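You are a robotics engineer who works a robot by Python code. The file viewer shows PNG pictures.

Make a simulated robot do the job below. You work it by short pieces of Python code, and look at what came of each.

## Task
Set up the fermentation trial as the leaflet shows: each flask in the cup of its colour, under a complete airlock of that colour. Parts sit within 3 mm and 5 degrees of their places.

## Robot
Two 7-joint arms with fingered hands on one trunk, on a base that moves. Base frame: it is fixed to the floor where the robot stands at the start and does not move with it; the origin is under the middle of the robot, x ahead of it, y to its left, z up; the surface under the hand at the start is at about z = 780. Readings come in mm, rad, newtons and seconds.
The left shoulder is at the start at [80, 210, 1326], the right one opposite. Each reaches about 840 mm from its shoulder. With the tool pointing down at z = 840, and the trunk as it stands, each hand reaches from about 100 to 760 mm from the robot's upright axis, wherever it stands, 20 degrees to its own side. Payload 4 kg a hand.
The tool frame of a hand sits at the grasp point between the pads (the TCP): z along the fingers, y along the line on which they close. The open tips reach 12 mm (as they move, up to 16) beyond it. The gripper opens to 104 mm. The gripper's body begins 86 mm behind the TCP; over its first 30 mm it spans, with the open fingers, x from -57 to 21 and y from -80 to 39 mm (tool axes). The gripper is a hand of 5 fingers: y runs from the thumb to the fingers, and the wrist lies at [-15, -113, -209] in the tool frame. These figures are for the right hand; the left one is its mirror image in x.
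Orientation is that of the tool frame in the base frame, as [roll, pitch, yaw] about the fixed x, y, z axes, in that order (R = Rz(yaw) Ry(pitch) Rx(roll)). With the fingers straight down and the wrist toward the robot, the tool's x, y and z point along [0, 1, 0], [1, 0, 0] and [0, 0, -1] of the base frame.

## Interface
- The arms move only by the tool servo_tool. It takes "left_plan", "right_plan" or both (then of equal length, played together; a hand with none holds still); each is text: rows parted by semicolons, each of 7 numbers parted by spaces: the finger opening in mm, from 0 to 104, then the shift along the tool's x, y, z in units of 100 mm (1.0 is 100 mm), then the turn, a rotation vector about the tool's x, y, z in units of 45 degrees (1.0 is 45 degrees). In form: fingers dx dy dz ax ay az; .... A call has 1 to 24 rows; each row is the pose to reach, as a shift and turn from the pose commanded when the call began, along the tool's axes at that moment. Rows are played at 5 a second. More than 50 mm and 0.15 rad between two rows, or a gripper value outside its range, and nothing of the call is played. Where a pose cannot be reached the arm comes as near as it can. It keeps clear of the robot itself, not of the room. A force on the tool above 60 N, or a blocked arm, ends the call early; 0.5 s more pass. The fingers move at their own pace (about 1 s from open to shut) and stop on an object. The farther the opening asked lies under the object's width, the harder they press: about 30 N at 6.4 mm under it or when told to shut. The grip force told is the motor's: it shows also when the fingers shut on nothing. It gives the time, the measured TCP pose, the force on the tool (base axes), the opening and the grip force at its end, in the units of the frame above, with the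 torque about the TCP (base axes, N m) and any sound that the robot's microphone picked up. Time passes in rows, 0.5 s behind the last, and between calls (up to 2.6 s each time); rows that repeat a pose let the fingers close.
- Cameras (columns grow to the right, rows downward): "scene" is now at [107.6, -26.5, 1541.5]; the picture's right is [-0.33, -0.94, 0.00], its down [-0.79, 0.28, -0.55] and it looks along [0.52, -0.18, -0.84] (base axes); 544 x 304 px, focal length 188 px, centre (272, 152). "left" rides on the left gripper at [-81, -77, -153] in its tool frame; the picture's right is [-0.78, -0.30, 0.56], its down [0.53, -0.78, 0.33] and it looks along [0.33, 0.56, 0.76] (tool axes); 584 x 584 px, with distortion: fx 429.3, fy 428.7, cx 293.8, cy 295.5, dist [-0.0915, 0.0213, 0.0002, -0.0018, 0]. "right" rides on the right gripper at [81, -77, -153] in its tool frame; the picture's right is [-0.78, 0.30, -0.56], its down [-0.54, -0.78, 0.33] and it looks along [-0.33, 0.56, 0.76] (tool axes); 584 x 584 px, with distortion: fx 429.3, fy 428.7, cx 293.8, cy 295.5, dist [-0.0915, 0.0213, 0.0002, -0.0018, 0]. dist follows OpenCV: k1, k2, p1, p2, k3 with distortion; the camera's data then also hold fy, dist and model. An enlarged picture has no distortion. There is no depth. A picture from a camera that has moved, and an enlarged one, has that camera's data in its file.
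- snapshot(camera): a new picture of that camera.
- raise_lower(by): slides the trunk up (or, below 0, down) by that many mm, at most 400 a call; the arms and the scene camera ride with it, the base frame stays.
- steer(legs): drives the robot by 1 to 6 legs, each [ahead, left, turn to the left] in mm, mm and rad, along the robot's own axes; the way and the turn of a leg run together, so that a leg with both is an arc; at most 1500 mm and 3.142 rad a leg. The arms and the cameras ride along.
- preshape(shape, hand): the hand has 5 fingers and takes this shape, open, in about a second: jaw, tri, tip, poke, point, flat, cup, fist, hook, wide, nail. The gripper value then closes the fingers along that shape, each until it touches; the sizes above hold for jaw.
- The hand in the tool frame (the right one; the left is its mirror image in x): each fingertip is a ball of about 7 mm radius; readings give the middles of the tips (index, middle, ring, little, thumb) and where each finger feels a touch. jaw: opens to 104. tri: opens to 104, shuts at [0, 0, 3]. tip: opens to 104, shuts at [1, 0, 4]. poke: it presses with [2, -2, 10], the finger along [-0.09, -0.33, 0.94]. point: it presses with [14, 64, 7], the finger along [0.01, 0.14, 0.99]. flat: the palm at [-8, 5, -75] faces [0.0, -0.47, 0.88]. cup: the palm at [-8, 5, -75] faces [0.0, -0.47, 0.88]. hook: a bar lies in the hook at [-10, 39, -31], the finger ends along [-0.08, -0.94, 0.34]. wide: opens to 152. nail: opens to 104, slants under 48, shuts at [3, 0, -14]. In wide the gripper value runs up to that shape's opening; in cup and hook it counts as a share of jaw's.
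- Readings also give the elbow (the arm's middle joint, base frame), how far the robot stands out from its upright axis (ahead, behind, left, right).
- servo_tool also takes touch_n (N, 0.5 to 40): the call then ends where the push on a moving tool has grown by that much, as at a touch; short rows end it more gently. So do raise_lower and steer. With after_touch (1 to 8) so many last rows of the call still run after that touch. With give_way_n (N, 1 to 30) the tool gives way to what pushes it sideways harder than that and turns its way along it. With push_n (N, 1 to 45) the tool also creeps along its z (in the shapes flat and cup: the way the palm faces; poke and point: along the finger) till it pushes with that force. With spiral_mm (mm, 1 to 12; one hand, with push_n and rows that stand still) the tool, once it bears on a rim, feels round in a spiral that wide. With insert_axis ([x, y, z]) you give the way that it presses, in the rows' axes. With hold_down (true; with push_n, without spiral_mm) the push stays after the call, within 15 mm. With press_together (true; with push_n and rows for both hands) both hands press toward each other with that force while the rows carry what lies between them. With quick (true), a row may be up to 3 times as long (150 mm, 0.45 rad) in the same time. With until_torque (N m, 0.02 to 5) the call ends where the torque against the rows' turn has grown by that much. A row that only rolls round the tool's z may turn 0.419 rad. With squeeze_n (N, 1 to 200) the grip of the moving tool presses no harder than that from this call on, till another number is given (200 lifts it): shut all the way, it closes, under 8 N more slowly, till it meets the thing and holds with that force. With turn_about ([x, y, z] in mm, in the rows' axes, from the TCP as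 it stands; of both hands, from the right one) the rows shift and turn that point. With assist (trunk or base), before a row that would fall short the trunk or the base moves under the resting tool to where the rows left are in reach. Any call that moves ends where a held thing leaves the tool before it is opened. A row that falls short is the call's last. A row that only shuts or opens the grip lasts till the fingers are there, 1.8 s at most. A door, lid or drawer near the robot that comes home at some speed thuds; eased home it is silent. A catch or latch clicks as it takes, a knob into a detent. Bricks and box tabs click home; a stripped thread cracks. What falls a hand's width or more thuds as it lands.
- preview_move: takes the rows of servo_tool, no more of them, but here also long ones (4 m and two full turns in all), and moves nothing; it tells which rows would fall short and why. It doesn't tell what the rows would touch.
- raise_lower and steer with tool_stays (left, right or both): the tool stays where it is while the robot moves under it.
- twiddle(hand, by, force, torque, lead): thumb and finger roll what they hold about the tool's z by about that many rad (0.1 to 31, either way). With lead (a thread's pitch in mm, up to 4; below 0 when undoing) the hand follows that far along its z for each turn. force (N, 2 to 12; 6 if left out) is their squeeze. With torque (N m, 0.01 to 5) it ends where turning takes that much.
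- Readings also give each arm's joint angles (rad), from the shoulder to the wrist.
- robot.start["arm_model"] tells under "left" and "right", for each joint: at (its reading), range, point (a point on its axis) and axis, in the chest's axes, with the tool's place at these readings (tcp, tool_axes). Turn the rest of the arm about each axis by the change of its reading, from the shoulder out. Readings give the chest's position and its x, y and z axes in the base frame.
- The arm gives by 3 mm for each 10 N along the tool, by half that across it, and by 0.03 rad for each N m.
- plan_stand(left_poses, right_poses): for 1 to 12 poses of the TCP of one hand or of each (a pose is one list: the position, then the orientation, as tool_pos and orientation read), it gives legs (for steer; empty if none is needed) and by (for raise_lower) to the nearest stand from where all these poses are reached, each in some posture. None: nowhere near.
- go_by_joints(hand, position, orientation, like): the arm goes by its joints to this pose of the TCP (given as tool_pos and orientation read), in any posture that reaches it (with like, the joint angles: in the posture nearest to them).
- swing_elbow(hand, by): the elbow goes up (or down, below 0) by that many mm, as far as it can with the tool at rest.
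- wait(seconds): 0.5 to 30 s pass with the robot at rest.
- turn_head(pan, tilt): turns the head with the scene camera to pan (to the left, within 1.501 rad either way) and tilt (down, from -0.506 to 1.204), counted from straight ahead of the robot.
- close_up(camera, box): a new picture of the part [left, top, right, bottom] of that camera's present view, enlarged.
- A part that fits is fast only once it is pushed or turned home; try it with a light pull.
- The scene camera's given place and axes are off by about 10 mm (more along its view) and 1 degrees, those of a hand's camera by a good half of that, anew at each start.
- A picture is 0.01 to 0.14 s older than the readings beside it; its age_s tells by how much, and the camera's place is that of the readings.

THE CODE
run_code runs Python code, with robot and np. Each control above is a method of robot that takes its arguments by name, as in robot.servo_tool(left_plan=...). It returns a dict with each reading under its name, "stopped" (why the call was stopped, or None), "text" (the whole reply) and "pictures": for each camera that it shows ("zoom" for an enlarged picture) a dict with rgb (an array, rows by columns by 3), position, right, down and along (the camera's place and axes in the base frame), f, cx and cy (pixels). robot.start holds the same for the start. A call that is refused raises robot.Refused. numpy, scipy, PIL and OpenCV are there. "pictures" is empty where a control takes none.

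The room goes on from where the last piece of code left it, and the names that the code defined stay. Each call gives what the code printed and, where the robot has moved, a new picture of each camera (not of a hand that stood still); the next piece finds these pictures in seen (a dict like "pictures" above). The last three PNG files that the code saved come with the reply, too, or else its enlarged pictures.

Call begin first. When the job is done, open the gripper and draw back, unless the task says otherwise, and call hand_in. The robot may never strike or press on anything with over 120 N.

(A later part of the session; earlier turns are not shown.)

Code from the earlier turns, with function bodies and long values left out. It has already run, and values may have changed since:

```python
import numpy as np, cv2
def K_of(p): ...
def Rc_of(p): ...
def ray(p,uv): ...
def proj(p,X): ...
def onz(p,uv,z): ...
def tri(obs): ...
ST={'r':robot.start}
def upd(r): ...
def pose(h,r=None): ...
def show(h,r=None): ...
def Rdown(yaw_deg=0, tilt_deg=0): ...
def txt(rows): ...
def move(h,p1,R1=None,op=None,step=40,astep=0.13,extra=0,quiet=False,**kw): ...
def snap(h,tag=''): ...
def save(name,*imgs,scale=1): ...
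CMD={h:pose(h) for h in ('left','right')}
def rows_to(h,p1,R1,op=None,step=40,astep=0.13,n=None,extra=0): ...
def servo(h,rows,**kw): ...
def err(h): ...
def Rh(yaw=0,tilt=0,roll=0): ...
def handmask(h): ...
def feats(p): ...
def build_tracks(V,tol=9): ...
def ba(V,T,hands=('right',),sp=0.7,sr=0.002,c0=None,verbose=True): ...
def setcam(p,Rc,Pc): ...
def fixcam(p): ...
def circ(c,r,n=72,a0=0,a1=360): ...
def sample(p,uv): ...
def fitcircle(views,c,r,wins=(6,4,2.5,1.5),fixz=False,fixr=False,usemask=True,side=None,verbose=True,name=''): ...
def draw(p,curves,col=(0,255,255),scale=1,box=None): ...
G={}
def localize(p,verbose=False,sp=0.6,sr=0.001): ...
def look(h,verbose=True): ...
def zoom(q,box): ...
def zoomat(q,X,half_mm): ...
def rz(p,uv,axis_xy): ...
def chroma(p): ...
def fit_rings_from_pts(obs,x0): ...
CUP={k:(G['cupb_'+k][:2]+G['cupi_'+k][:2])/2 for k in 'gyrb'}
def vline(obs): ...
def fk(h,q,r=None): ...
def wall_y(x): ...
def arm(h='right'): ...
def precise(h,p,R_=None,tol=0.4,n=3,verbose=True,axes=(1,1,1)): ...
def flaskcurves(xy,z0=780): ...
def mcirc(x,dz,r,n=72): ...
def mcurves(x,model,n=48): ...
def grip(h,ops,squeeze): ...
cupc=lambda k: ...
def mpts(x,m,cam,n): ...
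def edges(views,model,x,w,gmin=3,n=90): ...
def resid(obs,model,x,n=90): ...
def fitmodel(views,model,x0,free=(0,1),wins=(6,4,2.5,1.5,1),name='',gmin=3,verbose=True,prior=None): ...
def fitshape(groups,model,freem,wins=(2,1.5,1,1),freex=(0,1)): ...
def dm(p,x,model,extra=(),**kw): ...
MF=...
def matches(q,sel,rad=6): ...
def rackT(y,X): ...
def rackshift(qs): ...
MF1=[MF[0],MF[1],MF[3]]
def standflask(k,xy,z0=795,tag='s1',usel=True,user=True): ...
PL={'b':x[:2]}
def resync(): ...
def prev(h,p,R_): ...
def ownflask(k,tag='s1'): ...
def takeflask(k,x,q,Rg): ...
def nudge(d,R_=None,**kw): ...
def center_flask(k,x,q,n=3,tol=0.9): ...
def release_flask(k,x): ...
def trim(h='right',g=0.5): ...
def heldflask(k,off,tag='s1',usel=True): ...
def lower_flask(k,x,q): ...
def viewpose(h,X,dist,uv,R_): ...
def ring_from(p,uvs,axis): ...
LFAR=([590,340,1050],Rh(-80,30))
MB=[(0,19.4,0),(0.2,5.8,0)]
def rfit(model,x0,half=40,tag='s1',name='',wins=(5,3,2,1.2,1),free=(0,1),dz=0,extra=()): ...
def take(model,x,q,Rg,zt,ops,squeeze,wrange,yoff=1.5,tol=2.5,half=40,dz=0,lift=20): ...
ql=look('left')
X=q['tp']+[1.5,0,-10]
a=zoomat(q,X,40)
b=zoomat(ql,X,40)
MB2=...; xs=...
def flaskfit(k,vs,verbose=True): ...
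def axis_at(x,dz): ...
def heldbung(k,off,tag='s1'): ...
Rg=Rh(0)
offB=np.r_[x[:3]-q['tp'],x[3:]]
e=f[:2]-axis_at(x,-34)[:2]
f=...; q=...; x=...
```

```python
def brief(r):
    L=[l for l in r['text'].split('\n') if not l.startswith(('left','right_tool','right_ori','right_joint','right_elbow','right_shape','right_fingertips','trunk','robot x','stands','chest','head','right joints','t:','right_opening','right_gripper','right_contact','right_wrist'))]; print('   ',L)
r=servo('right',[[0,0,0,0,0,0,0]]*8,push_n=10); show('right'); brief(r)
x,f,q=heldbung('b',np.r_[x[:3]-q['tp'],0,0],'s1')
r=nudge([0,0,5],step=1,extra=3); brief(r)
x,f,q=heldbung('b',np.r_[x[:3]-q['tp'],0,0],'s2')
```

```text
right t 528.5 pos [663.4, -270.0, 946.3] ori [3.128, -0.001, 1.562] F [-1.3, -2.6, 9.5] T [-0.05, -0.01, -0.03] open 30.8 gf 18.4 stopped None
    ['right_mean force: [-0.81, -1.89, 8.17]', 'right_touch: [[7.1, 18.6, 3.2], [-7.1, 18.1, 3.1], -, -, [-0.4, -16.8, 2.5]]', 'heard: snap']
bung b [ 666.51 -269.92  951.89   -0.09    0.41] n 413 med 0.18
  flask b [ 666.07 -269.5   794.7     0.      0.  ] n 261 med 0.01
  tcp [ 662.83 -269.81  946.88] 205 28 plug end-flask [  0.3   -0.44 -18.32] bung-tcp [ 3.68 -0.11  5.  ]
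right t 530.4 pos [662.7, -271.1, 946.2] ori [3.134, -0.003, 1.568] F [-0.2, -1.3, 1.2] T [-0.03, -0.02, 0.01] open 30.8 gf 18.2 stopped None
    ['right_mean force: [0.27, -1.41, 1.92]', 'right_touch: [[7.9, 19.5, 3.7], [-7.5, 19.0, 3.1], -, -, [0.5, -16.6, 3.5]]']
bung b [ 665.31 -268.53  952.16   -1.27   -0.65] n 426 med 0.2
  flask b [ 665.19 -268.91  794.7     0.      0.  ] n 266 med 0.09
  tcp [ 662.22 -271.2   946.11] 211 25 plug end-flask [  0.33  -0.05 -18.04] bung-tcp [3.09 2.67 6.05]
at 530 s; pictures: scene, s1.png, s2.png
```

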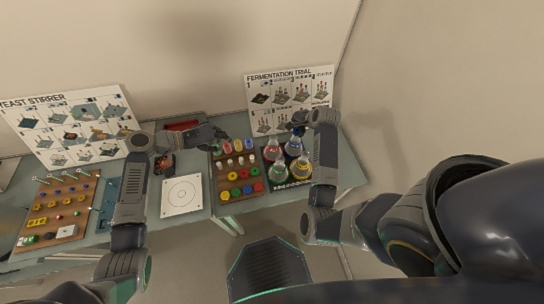

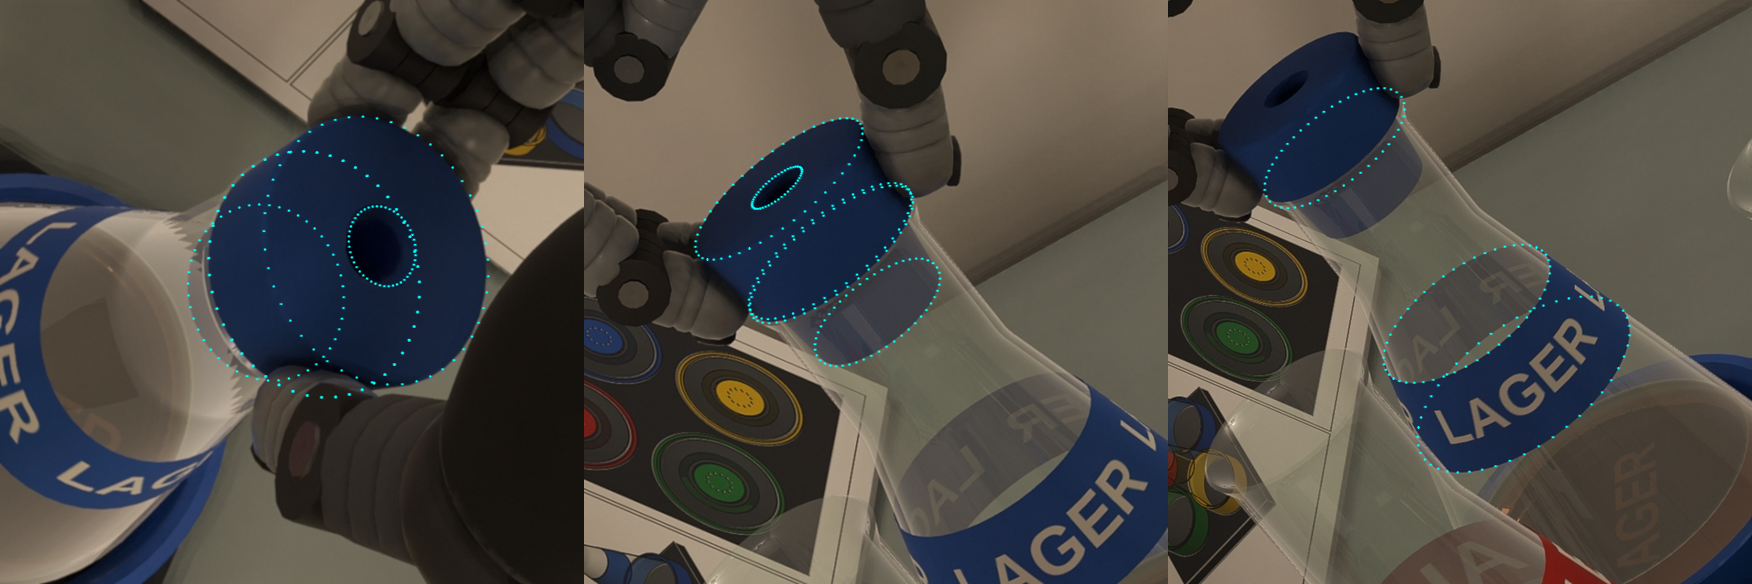

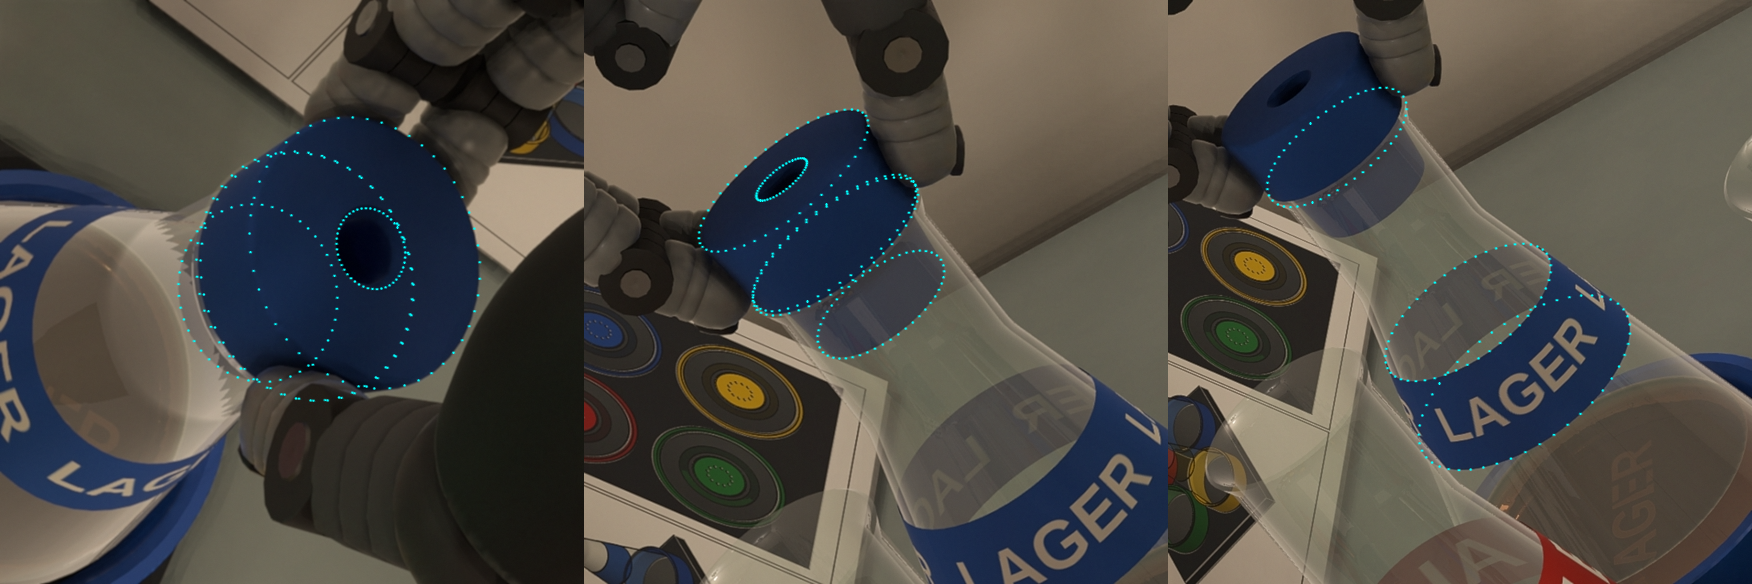

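```python
r=nudge([0,-0.5,5],step=1,extra=4); brief(r)
x,f,q=heldbung('b',np.r_[x[:3]-q['tp'],0,0],'s2')
```

```text
right t 532.7 pos [664.0, -271.7, 949.7] ori [3.138, -0.001, 1.57] F [0.7, 0.4, -2.0] T [-0.01, 0.03, -0.02] open 28.9 gf 17.7 stopped None
    ['right_mean force: [-0.02, 0.1, -2.31]', 'right_touch: [[8.0, 19.5, 2.8], [-6.6, 18.4, 3.4], -, -, [1.2, -17.1, 2.9]]']
bung b [ 665.92 -269.27  954.23   -0.81   -0.03] n 423 med 0.2
  flask b [ 665.41 -269.29  796.79    0.      0.  ] n 268 med 0.1
  tcp [ 663.61 -270.97  949.14] 215 31 plug end-flask [  0.52  -0.26 -18.06] bung-tcp [2.31 1.7  5.09]
at 533 s; pictures: scene, s2.png
```

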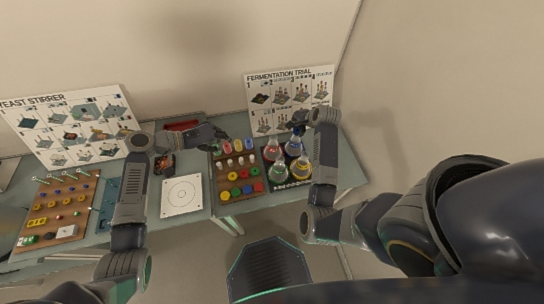

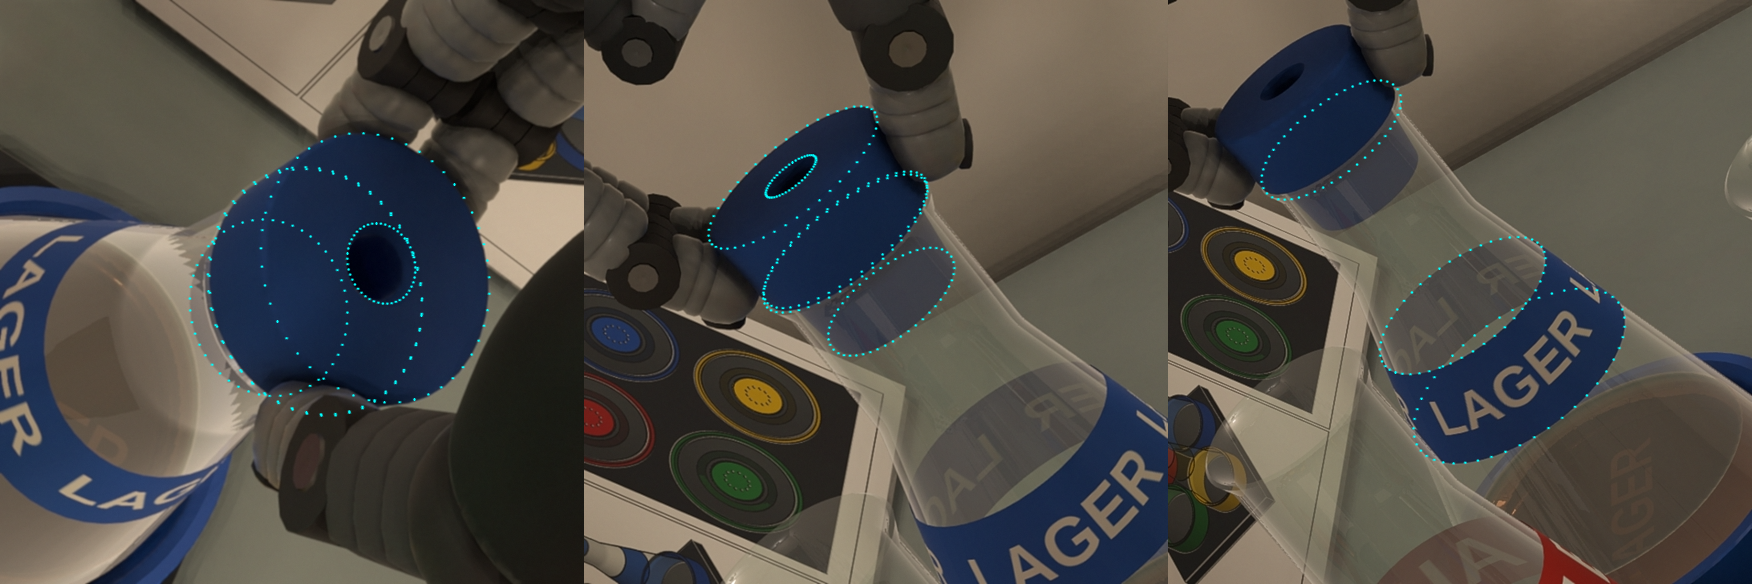

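```python
r=nudge([-0.4,-0.6,-3],step=1,extra=2); brief(r)
def letgo(ops,up=45):
    r=servo('right',[[o,0,0,0,0,0,0] for o in ops]); show('right'); brief(r); trim(g=0.8)
    r=nudge([0,0,up],step=12,extra=1); trim(g=0.4); return r
letgo((30,36,44,52,56,56))
BT={}
def standbung(k,tag='s1'):
    q=look('right',False); ql=look('left',False); x0=np.r_[PL[k],952]
    a=zoomat(q,x0-[0,0,10],40); b=zoomat(ql,x0-[0,0,20],48)
    x=fitmodel([a,b],MB2[:3],x0,free=(0,1,2),wins=(4,3,2),verbose=False)
    x=fitmodel([a,b],MB2[:3],x,free=range(5),wins=(1.5,1,1),name='bung '+k,prior=[3,3,3,3,3])
    fa=zoomat(q,[*PL[k],880],60); fb=zoomat(ql,[*PL[k],885],68)
    f=flaskfit(k,[fa,fb]); PL[k]=f[:2]; BT[k]=x[:3]; print('  flask-cup',f[:2]-CUP[k],'bung-flask',x[:3]-f[:3])
    save(tag,dm(a,x,MB2[:3]),dm(b,x,MB2),dm(fb,f,MF1)); return x
standbung('b')
def hover_bung(k,yaw):
    global Rg
    move('left',*LFAR,quiet=True); Rg=Rh(yaw); c=G['bung_'+k][:3]; t=c[:2]-1.7*Rg[:2,1]
    p=CMD['right'][0]; move('right',[p[0],p[1],max(p[2],1000)],None,op=56,quiet=True)
    move('right',[*t,1000],Rg,quiet=True); trim(g=0.3)
    move('right',[*t,900],Rg,quiet=True); trim(g=0.3)
    move('right',[*t,852],Rg,step=16,extra=1,touch_n=4); arm()
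    return rfit(MB,[c[0],c[1],822],name='bung',tag='s2')
x,q=hover_bung('r',-5)
```

```text
right t 533.9 pos [662.4, -269.3, 947.7] ori [3.138, -0.001, 1.57] F [1.0, -0.4, -1.7] T [-0.04, 0.01, 0.02] open 28.7 gf 18.1 stopped None
    ['right_mean force: [-0.17, -0.73, -2.28]', 'right_touch: [[7.4, 18.7, 2.9], [-7.5, 17.8, 3.7], -, -, [1.4, -16.9, 3.4]]']
right t 536.1 pos [662.5, -269.5, 947.4] ori [3.138, -0.001, 1.57] F [0.9, -0.3, -0.4] T [-0.01, 0.01, 0.01] open 55.3 gf 0.0 stopped None
    ['right_mean force: [0.18, -0.12, -0.06]']
right t 537.4 pos [662.3, -270.0, 993.0] ori [3.138, -0.001, 1.568] F [0.3, -0.1, 0.2] T [0.0, 0.05, 0.01] open 55.3 gf 0.0 stopped None
bung b [ 665.48 -269.8   951.92    0.01    0.02] n 370 med 0.2
  flask b [ 665.01 -269.29  794.77    0.      0.  ] n 249 med 0.1
  flask-cup [0.23 0.98] bung-flask [  0.47  -0.51 157.15]
right t 546.3 pos [594.9, -9.2, 852.1] ori [-3.138, 0.002, 1.483] F [0.0, -0.7, -0.1] T [0.0, -0.02, 0.03] open 55.4 gf 0.0 stopped None
right q [-0.955, 0.183, 0.398, 1.314, -0.52, -0.993, 0.805] elbow [ 224. -175. 1069.] wrist [ 478.  -14. 1062.] wall gap of joint centres 351 stands out [533.0, 270.0, 595.0, 298.0] chest z 1366.7
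bung [596.25  -9.81 822.     0.     0.  ] n 176 med 0.34
  tcp [595.21  -9.21 851.9 ] 40 part-tcp [  1.04  -0.6  -29.9 ] moved [-0.56 -0.12]
at 546 s; pictures: scene, right, left, s1.png, s2.png
```

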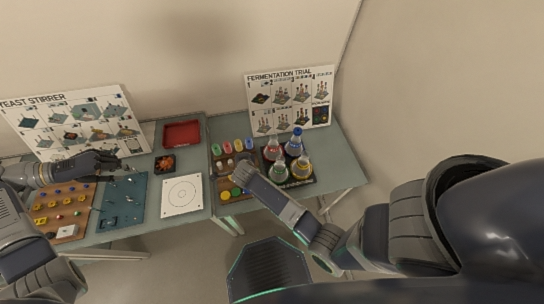

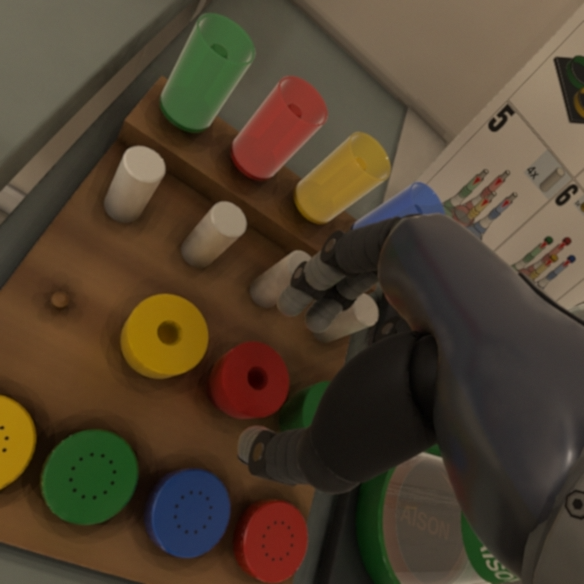

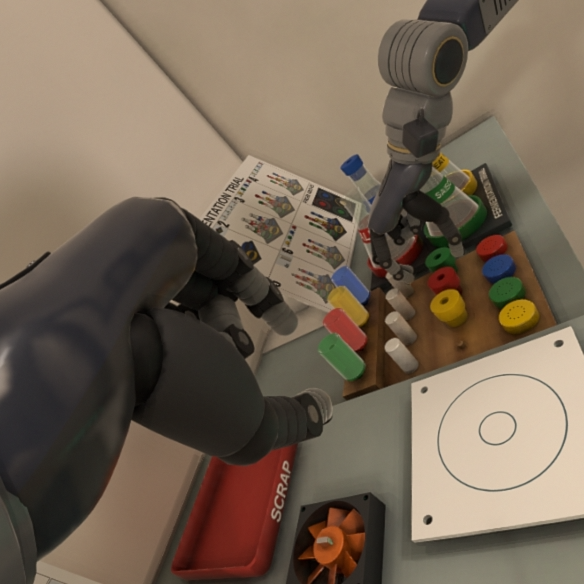

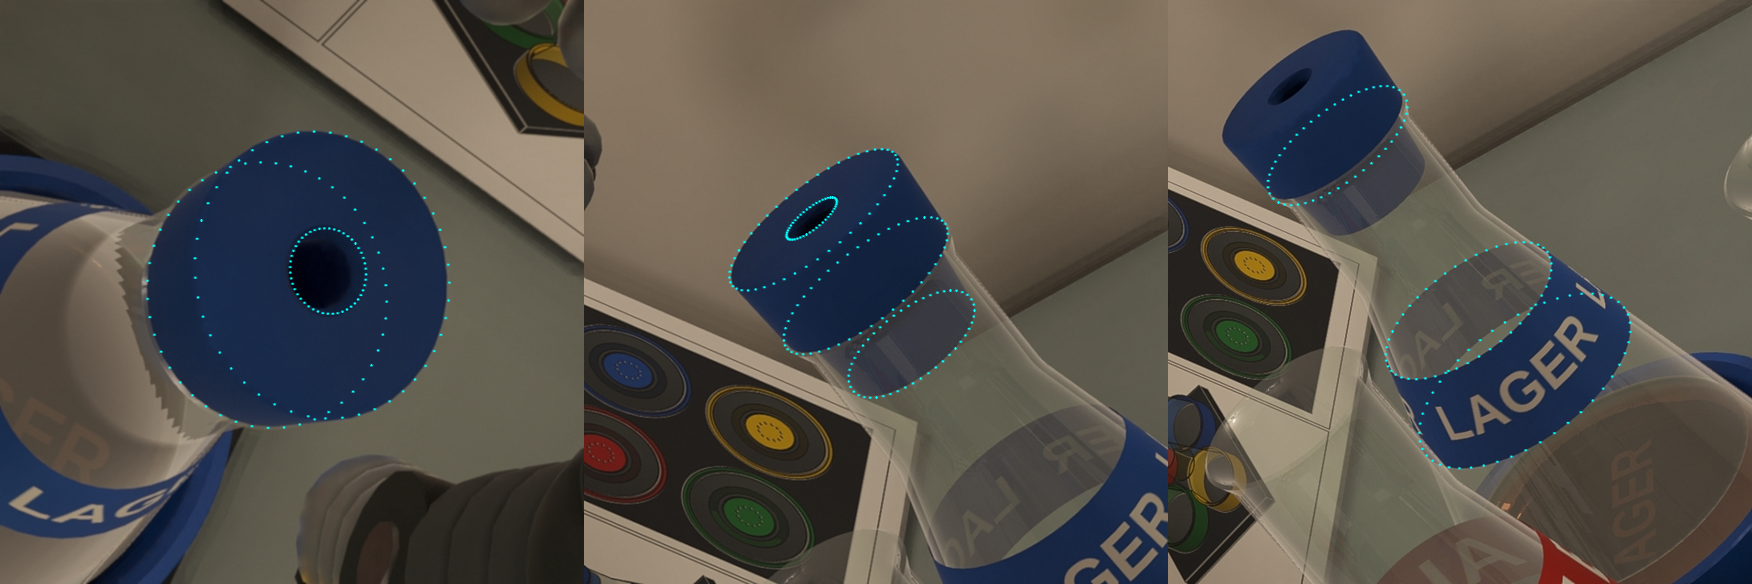

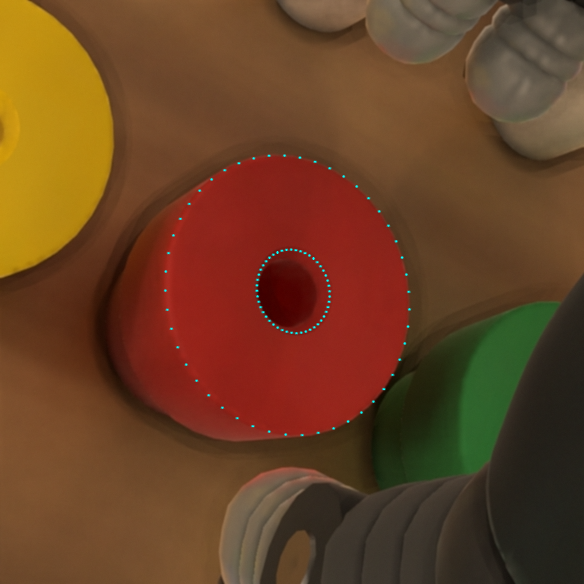

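```python
LOBS={'b':([620,30,1025],Rh(-80,32)),'r':([615,120,1025],Rh(-80,32)),'g':([510,125,1025],Rh(-80,32)),'y':([440,10,1035],Rh(-62,32))}
def carry_bung(k,x,q,yaw=0):
    global Rg
    res=take(MB,x,q,Rg,817.5,[50,45,41,37,20,0,0,0],18,(26,36))
    if not res: return None
    p=CMD['right'][0]; move('right',[p[0],p[1],1005],Rg,step=25,quiet=True); trim(g=0.3)
    Rg=Rh(yaw); off=np.r_[2.7*Rg[:2,1]+0.7*Rg[:2,0],4.8,0,0]
    move('right',[*(PL[k]-off[:2]),1005],Rg,step=30,quiet=True); trim(g=0.3)
    move('right',[*(PL[k]-off[:2]),975],Rg,step=10,extra=1); arm()
    move('left',*LOBS[k],extra=1,quiet=True)
    return heldbung(k,off,'s2')
def insert_bung(k,x,f,q):
    for i in range(4):
        e=f[:3]+[0,0,141.5]-axis_at(x,-34)
        if np.linalg.norm(e[:2])<1.0 and e[2]>-5: break
        off=np.r_[x[:3]-q['tp'],x[3:]]; nudge([e[0]*0.9,e[1]*0.9,e[2]+3],step=2.5,extra=1,quiet=True); x,f,q=heldbung(k,off)
    e=f[:3]+[0,0,141.5]-axis_at(x,-34)
    if np.linalg.norm(e[:2])>1.8: print('not aligned'); return False
    r=nudge([*(0.5*e[:2]),e[2]-19.5],step=2,touch_n=5); brief(r)
    x,f,q=heldbung(k,np.r_[x[:3]-q['tp'],0,0])
    if x[2]>953.5: print('not down'); return False
    snapd='snap' in r['text']
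    for F in (10,14):
        if snapd: break
        r=servo('right',[[0,0,0,0,0,0,0]]*8,push_n=F); show('right'); brief(r); snapd='snap' in r['text']
        r=nudge([0,0,0.55*F],step=1.5,extra=2); brief(r)
    return snapd
res=carry_bung('r',x,q)
```

```text
right t 548.1 pos [592.3, -8.9, 818.0] ori [-3.138, 0.002, 1.483] F [0.1, 0.9, -0.8] T [-0.02, -0.01, 0.01] open 55.4 gf 0.1 stopped None
at grip [596.48  -9.55 822.     0.     0.  ] n 166 med 0.27
  tcp [592.35  -9.07 817.65] 23 part-tcp [ 4.13 -0.48  4.35] moved [0.23 0.26]
right t 548.5 pos [595.1, -10.2, 816.2] ori [-3.138, 0.002, 1.483] F [-0.4, -0.6, 0.5] T [0.01, 0.02, 0.01] open 55.4 gf 0.1 stopped None
at grip [596.26  -9.83 822.     0.     0.  ] n 162 med 0.19
  tcp [595.1  -10.31 816.26] 26 part-tcp [1.16 0.48 5.74] moved [-0.22 -0.28]
right t 550.5 pos [594.9, -10.0, 816.3] ori [-3.138, 0.002, 1.483] F [-0.2, 0.6, 1.0] T [-0.02, 0.0, -0.02] open 34.1 gf 18.1 stopped None
[[8.4, 25.3, 4.2], [-7.9, 25.3, 2.9], [-24.5, -4.8, -65.0], [-36.3, -4.5, -69.9], [-0.9, -20.9, 1.9]] [('right_touch', [[7.1, 20.8, 3.0], [-8.5, 19.3, 3.3], None, None, [-0.8, -15.4, 2.3]])]
right t 552.0 pos [596.6, -10.1, 837.8] ori [-3.138, 0.002, 1.483] F [-0.1, 0.2, -0.5] T [-0.01, 0.0, -0.02] open 33.7 gf 18.3 stopped None
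[0.07, 0.04, -0.19] [[6.5, 20.4, 2.9], [-7.8, 19.9, 3.2], None, None, [-0.6, -15.6, 1.4]]
right t 556.8 pos [669.5, -166.4, 973.7] ori [3.141, 0.004, 1.576] F [0.2, -0.6, 0.3] T [0.01, -0.01, -0.03] open 33.0 gf 18.0 stopped None
right q [-0.571, 0.337, 0.618, 1.597, -0.147, -1.223, -0.089] elbow [ 273. -153. 1077.] wrist [ 553. -181. 1184.] wall gap of joint centres 351 stands out [603.0, 270.0, 595.0, 298.0] chest z 1365.2
bung r [ 673.04 -166.87  979.3    -0.49    0.44] n 405 med 0.19
  flask r [ 671.91 -165.7   794.65    0.      0.  ] n 313 med 0.2
  tcp [ 669.34 -167.05  973.26] 145 33 plug end-flask [ 0.99 -1.34  9.15] bung-tcp [3.7  0.18 6.04]
at 559 s; pictures: scene, right, left, s1.png, s2.png
```

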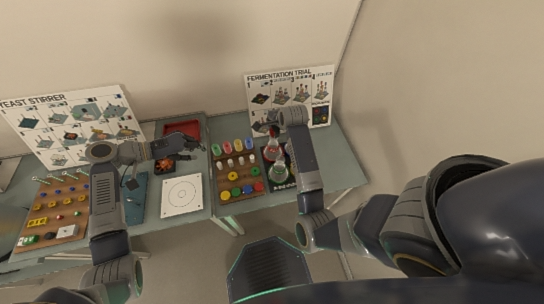

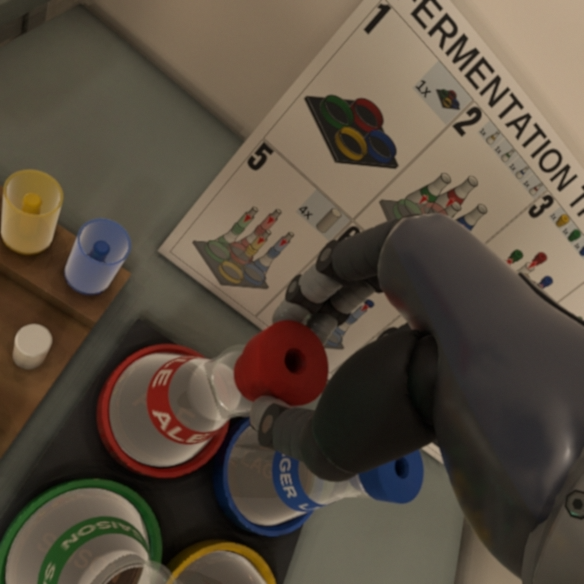

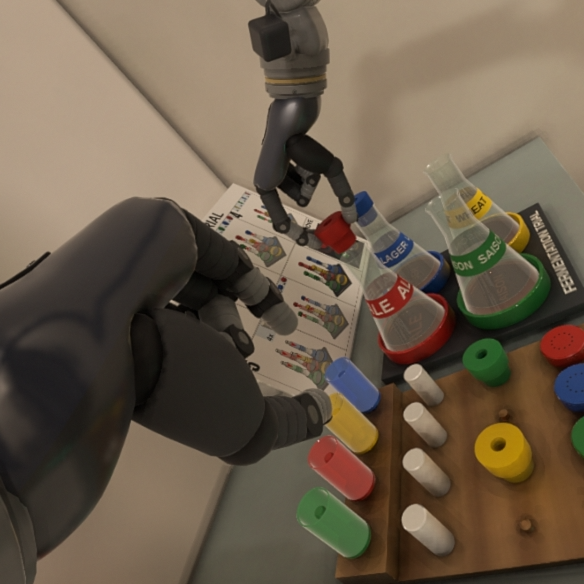

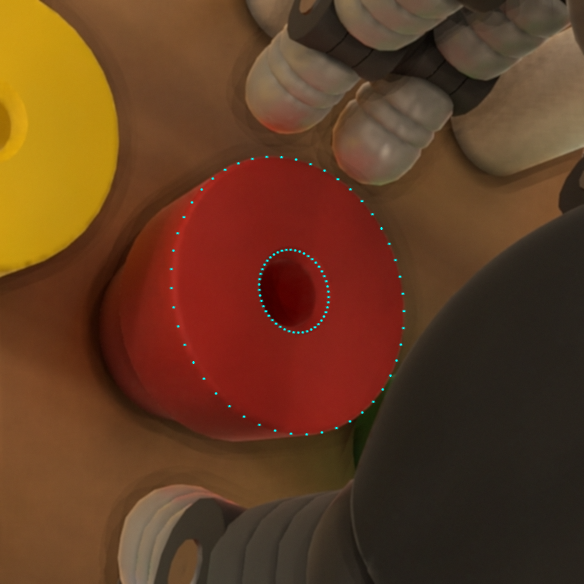

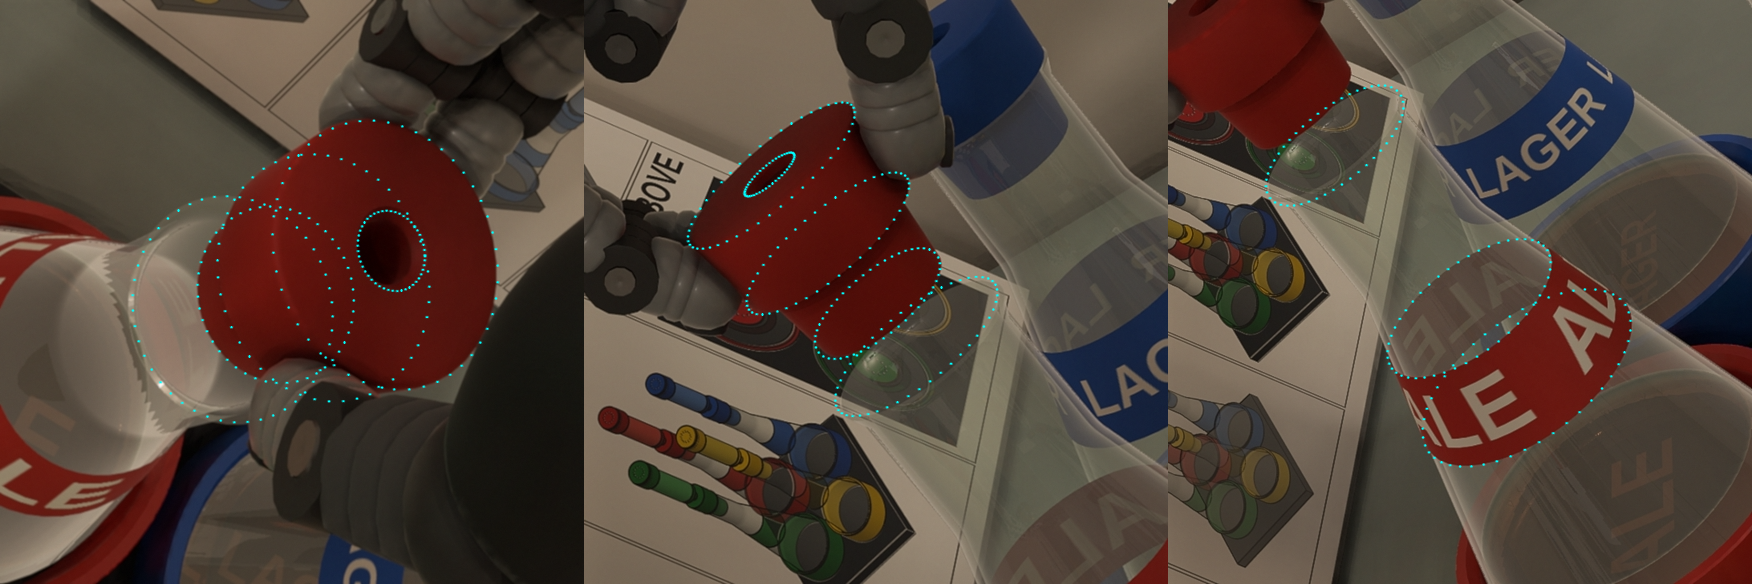

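```python
ok=insert_bung('r',*res); print(ok)
if ok:
    letgo((33,38,44,52,56,56)); standbung('r','s2')
```

```text
bung r [ 672.35 -166.23  974.03   -0.07    1.23] n 405 med 0.2
  flask r [ 671.8  -165.79  794.74    0.      0.  ] n 283 med 0.1
  tcp [ 670.86 -165.29  969.47] 152 33 plug end-flask [ 0.13 -0.47  3.8 ] bung-tcp [ 1.49 -0.94  4.56]
right t 562.9 pos [668.5, -164.6, 947.1] ori [3.139, 0.001, 1.575] F [-0.7, 0.0, 1.8] T [-0.01, -0.03, -0.02] open 32.2 gf 18.1 stopped None
    ['right_touch: [[7.5, 19.9, 4.2], [-7.4, 20.1, 2.9], -, -, [-0.1, -15.5, 2.6]]']
bung r [ 671.97 -165.57  951.77    0.04    0.07] n 406 med 0.15
  flask r [ 671.98 -165.64  794.71    0.      0.  ] n 260 med 0.11
  tcp [ 668.4  -165.49  947.94] 158 31 plug end-flask [ -0.03   0.08 -18.44] bung-tcp [ 3.57 -0.08  3.83]
right t 564.7 pos [667.9, -163.4, 946.5] ori [3.135, 0.001, 1.575] F [-1.2, -1.3, 9.8] T [0.0, -0.06, 0.0] open 32.7 gf 17.6 stopped None
    ['right_mean force: [-1.25, -0.54, 8.72]', 'right_touch: [[7.3, 20.2, 4.0], [-8.4, 19.9, 2.3], -, -, [-0.1, -16.7, 2.0]]']
right t 566.0 pos [667.9, -165.1, 946.6] ori [-3.14, 0.001, 1.578] F [-0.8, 0.0, 0.5] T [0.0, -0.01, -0.02] open 32.4 gf 17.6 stopped None
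    ['right_mean force: [0.31, -0.15, 0.52]', 'right_touch: [[7.3, 20.1, 4.2], [-7.9, 20.8, 2.4], -, -, [-1.0, -16.7, 1.7]]']
right t 568.0 pos [669.4, -163.4, 945.5] ori [3.131, 0.0, 1.57] F [-2.3, -1.4, 12.8] T [-0.03, -0.02, -0.04] open 32.6 gf 18.4 stopped None
    ['right_mean force: [-1.9, -1.09, 11.99]', 'right_touch: [[7.1, 19.2, 3.3], [-8.3, 21.0, 1.8], -, -, [-0.9, -16.9, 2.3]]', 'heard: snap']
right t 569.7 pos [668.4, -165.0, 945.8] ori [3.14, -0.001, 1.577] F [-0.1, -0.3, 2.4] T [-0.02, -0.11, 0.03] open 32.8 gf 18.2 stopped None
    ['right_mean force: [-0.05, -0.34, 2.9]', 'right_touch: [[7.3, 20.1, 4.0], [-8.2, 19.9, 3.5], -, -, [-0.1, -15.9, 2.6]]']
True
!! far from command [-0.4 -2.  -8.1] t: 572.0
left_tool_pos: [616.2, 120.1, 1023.6]
left_orientation: [2.577, -0.001, 0.176]
left_contact_force: [0.1, -0.7, 0.2]
left_mean force: [-0.04, -0.04, -0.04]
left_wrist_torque: [0.02, 0.01, 0.0]
left_opening: 29.9
left_gripper_force: 0.0
left_shape: tip
left_fingertips: [[-0.7, 21.6, 4.3], [9.
right t 572.0 pos [669.0, -165.4, 945.1] ori [-3.139, 0.0, 1.574] F [0.4, -0.2, -0.2] T [0.01, -0.03, -0.01] open 55.4 gf 0.1 stopped None
    ['right_mean force: [0.19, -0.03, 0.32]']
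right t 573.5 pos [668.3, -164.3, 990.6] ori [-3.139, 0.0, 1.574] F [0.8, -0.6, 0.6] T [0.0, -0.01, 0.0] open 55.4 gf 0.1 stopped None
bung r [ 672.4  -166.21  951.81   -0.11   -0.28] n 363 med 0.17
  flask r [ 672.17 -165.68  794.55    0.      0.  ] n 241 med 0.1
  flask-cup [1.09 0.73] bung-flask [  0.23  -0.53 157.26]
at 573 s; pictures: scene, right, s1.png, s2.png
```

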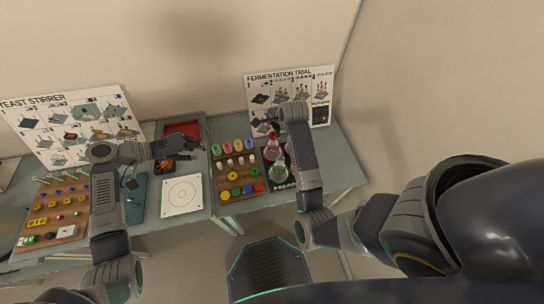

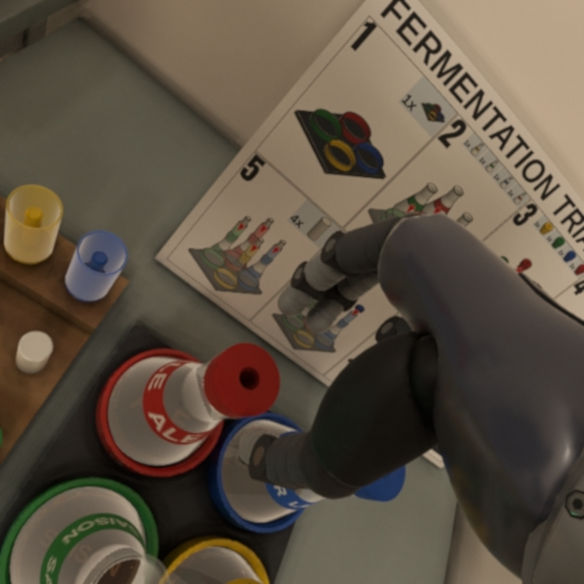

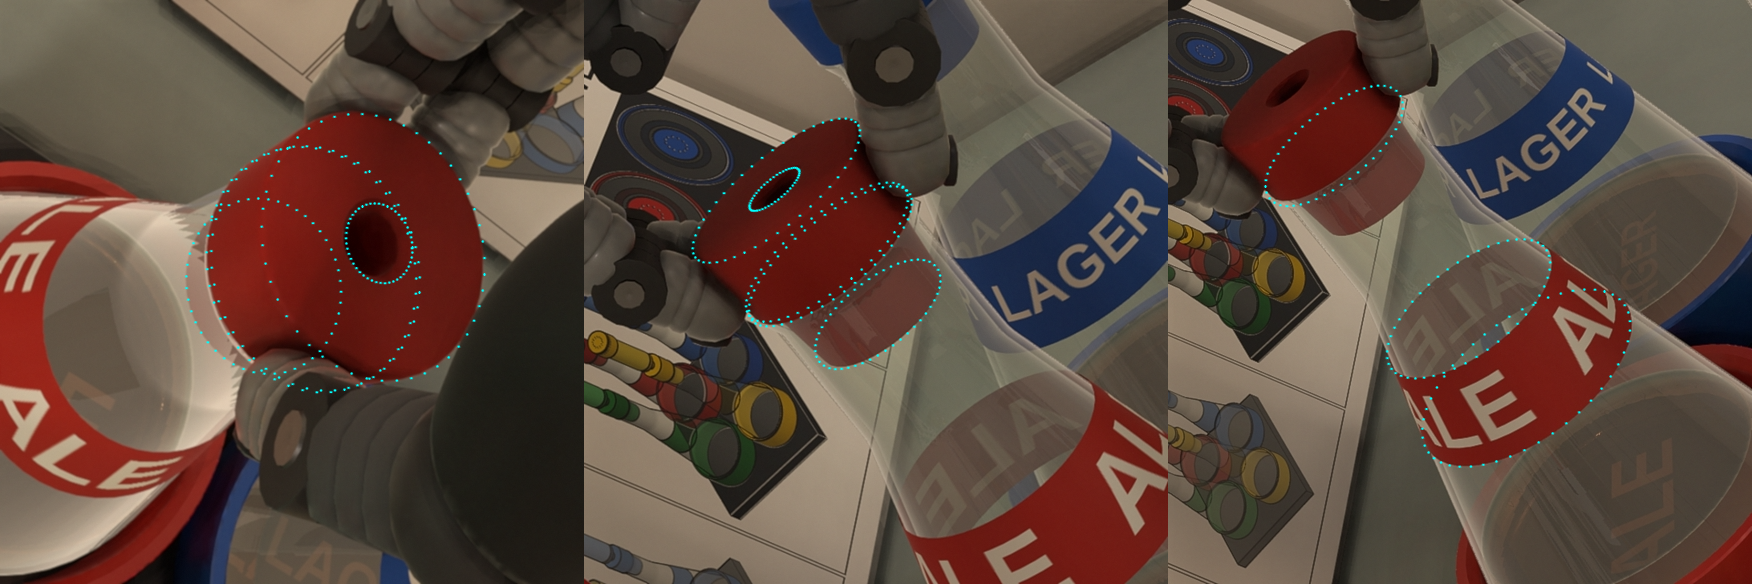

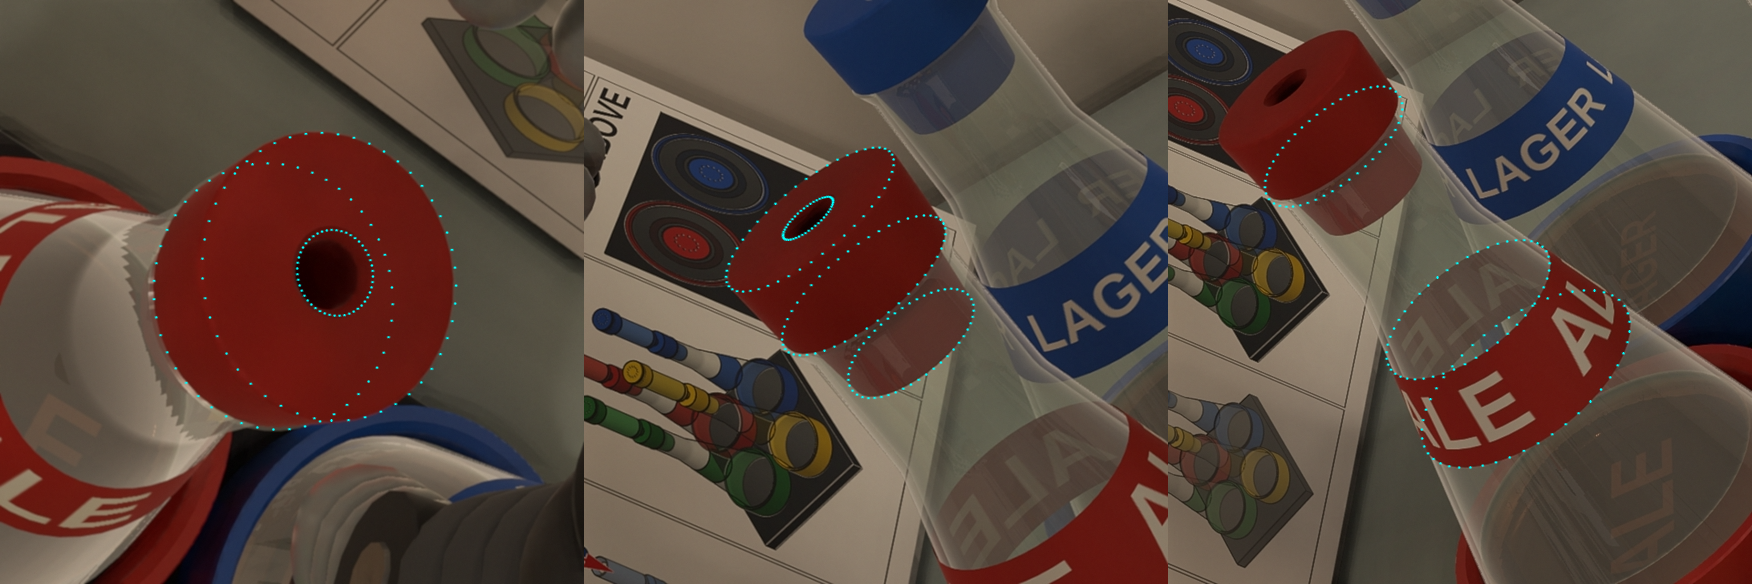

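```python
x,q=hover_bung('y',0)
res=carry_bung('y',x,q,yaw=-5) if np.linalg.norm(x[:2]-G['bung_y'][:2])<3 else None
```

```text
right t 581.4 pos [596.4, 39.7, 850.7] ori [3.136, 0.003, 1.567] F [-0.7, -0.5, -0.2] T [0.0, 0.04, 0.0] open 55.2 gf 0.0 stopped None
right q [-0.981, 0.274, 0.356, 1.21, -0.557, -0.974, 0.812] elbow [ 239. -152. 1072.] wrist [ 481.   27. 1061.] wall gap of joint centres 352 stands out [535.0, 270.0, 597.0, 298.0] chest z 1365.4
bung [599.11  39.66 822.     0.     0.  ] n 168 med 0.19
  tcp [597.01  40.3  851.07] 17 part-tcp [  2.1   -0.64 -29.07] moved [ 0.43 -0.62]
right t 583.2 pos [596.3, 40.4, 817.3] ori [3.136, 0.003, 1.567] F [-0.6, -0.7, 0.0] T [0.05, 0.0, -0.03] open 55.2 gf 0.1 stopped None
at grip [599.06  39.85 822.     0.     0.  ] n 152 med 0.19
  tcp [597.24  41.01 818.53] 10 part-tcp [ 1.82 -1.16  3.47] moved [-0.05  0.19]
right t 585.5 pos [596.3, 40.3, 817.5] ori [3.136, 0.003, 1.567] F [-0.6, 0.3, -0.2] T [-0.03, -0.03, 0.0] open 32.1 gf 12.5 stopped None
[[8.4, 25.2, 4.5], [-9.1, 23.5, 3.0], [-25.5, -6.2, -64.5], [-36.4, -6.7, -69.5], [-0.1, -21.9, 3.2]] [('right_touch', [[7.8, 19.9, 4.1], [-6.7, 18.4, 3.0], None, None, [1.3, -16.7, 3.4]])]
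right t 586.9 pos [597.7, 39.4, 837.2] ori [3.136, 0.003, 1.567] F [-0.1, -1.0, -0.2] T [0.03, 0.0, -0.01] open 32.1 gf 12.9 stopped None
[-0.26, -0.04, 0.0] [[7.6, 19.6, 4.2], [-6.9, 19.4, 3.1], None, None, [1.2, -17.0, 2.7]]
right t 592.6 pos [552.9, -264.0, 975.5] ori [-3.14, -0.004, 1.482] F [-0.2, 0.2, -0.2] T [0.01, 0.01, 0.0] open 32.1 gf 12.2 stopped None
right q [-0.579, -0.106, 0.78, 1.972, 0.14, -1.251, -0.087] elbow [ 161. -222. 1070.] wrist [ 435. -269. 1185.] wall gap of joint centres 301 stands out [518.0, 270.0, 597.0, 328.0] chest z 1366.4
bung y [ 557.01 -265.91  977.4     1.3     3.43] n 419 med 0.2
  flask y [ 555.15 -263.81  795.09    0.      0.  ] n 309 med 0.1
  tcp [ 554.38 -265.56  973.26] 243 44 plug end-flask [ 0.7  -1.66  6.83] bung-tcp [ 2.63 -0.34  4.14]
at 597 s; pictures: scene, right, left, s1.png, s2.png
```

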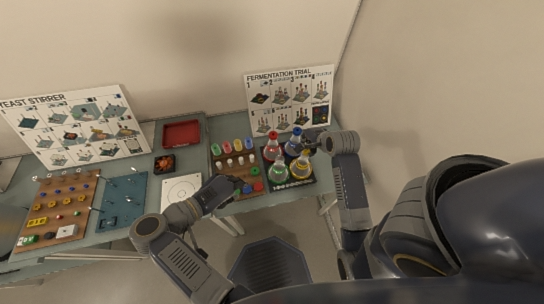

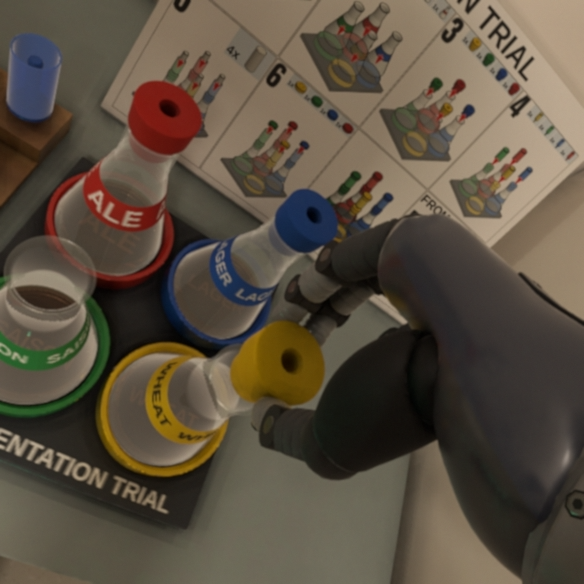

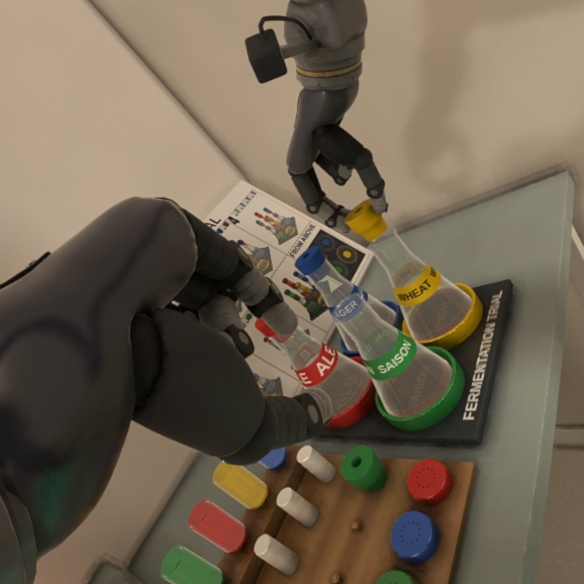

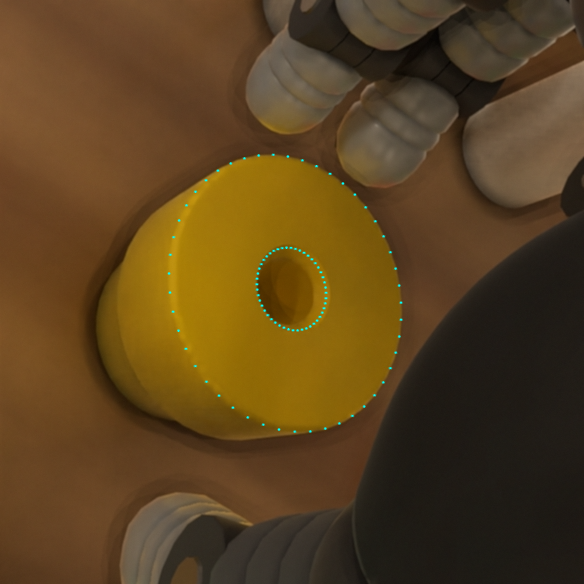

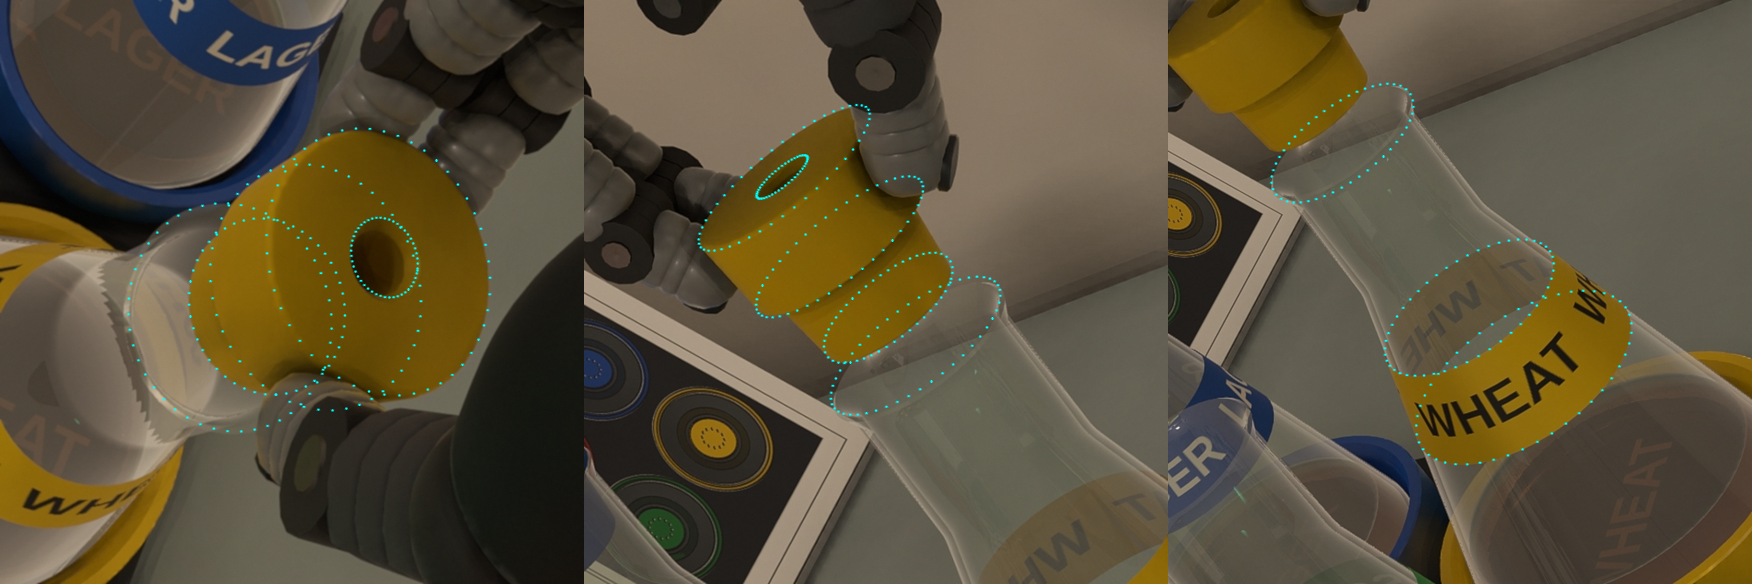

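```python
ok=insert_bung('y',*res); print(ok)
if ok:
    letgo((33,38,44,52,56,56)); standbung('y','s2')
```

```text
bung y [ 556.58 -263.65  974.29   -0.1     2.98] n 412 med 0.2
  flask y [ 555.26 -263.83  794.92    0.      0.  ] n 290 med 0.19
  tcp [ 551.46 -263.63  971.6 ] 243 46 plug end-flask [0.31 0.15 3.88] bung-tcp [ 5.12 -0.02  2.69]
right t 600.6 pos [552.5, -263.8, 948.6] ori [3.141, -0.006, 1.484] F [-0.9, -0.2, 1.7] T [0.01, -0.06, -0.01] open 32.2 gf 12.6 stopped None
    ['right_touch: [[6.4, 20.0, 3.6], [-6.6, 18.8, 4.3], -, -, [0.4, -17.4, 1.9]]']
bung y [ 555.91 -263.2   952.31   -0.94    2.87] n 393 med 0.2
  flask y [ 555.29 -263.81  794.93    0.      0.  ] n 272 med 0.16
  tcp [ 552.78 -263.81  948.48] 235 47 plug end-flask [ -0.36   0.28 -18.1 ] bung-tcp [3.14 0.6  3.83]
right t 602.4 pos [552.7, -263.0, 946.6] ori [3.133, -0.006, 1.481] F [0.1, -2.2, 10.3] T [0.0, -0.11, -0.01] open 32.6 gf 18.1 stopped None
    ['right_mean force: [-0.04, -0.9, 7.61]', 'right_touch: [[6.5, 20.3, 3.6], [-7.2, 19.1, 2.9], -, -, [1.1, -17.1, 2.3]]', 'heard: snap']
right t 603.7 pos [552.2, -263.0, 948.3] ori [3.139, -0.004, 1.482] F [1.1, -0.8, 3.1] T [0.01, -0.06, -0.03] open 32.4 gf 18.3 stopped None
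    ['right_mean force: [0.51, -1.1, 2.66]', 'right_touch: [[6.8, 19.5, 3.8], [-6.9, 18.4, 2.5], -, -, [1.9, -16.7, 1.2]]']
True
right t 606.1 pos [551.3, -263.6, 946.3] ori [-3.14, -0.005, 1.483] F [-0.6, 0.4, 0.6] T [0.01, 0.03, 0.01] open 55.1 gf 0.0 stopped None
    ['right_mean force: [0.32, -0.28, 0.71]']
right t 607.3 pos [552.8, -262.9, 993.1] ori [3.142, -0.005, 1.482] F [-0.1, 0.5, -0.7] T [0.01, -0.02, 0.01] open 55.5 gf 0.0 stopped None
bung y [ 555.03 -263.44  952.04    0.05    0.74] n 358 med 0.2
  flask y [ 554.45 -263.23  794.98    0.      0.  ] n 258 med 0.19
  flask-cup [-0.52  0.58] bung-flask [  0.58  -0.21 157.06]
at 607 s; pictures: scene, right, s1.png, s2.png
```

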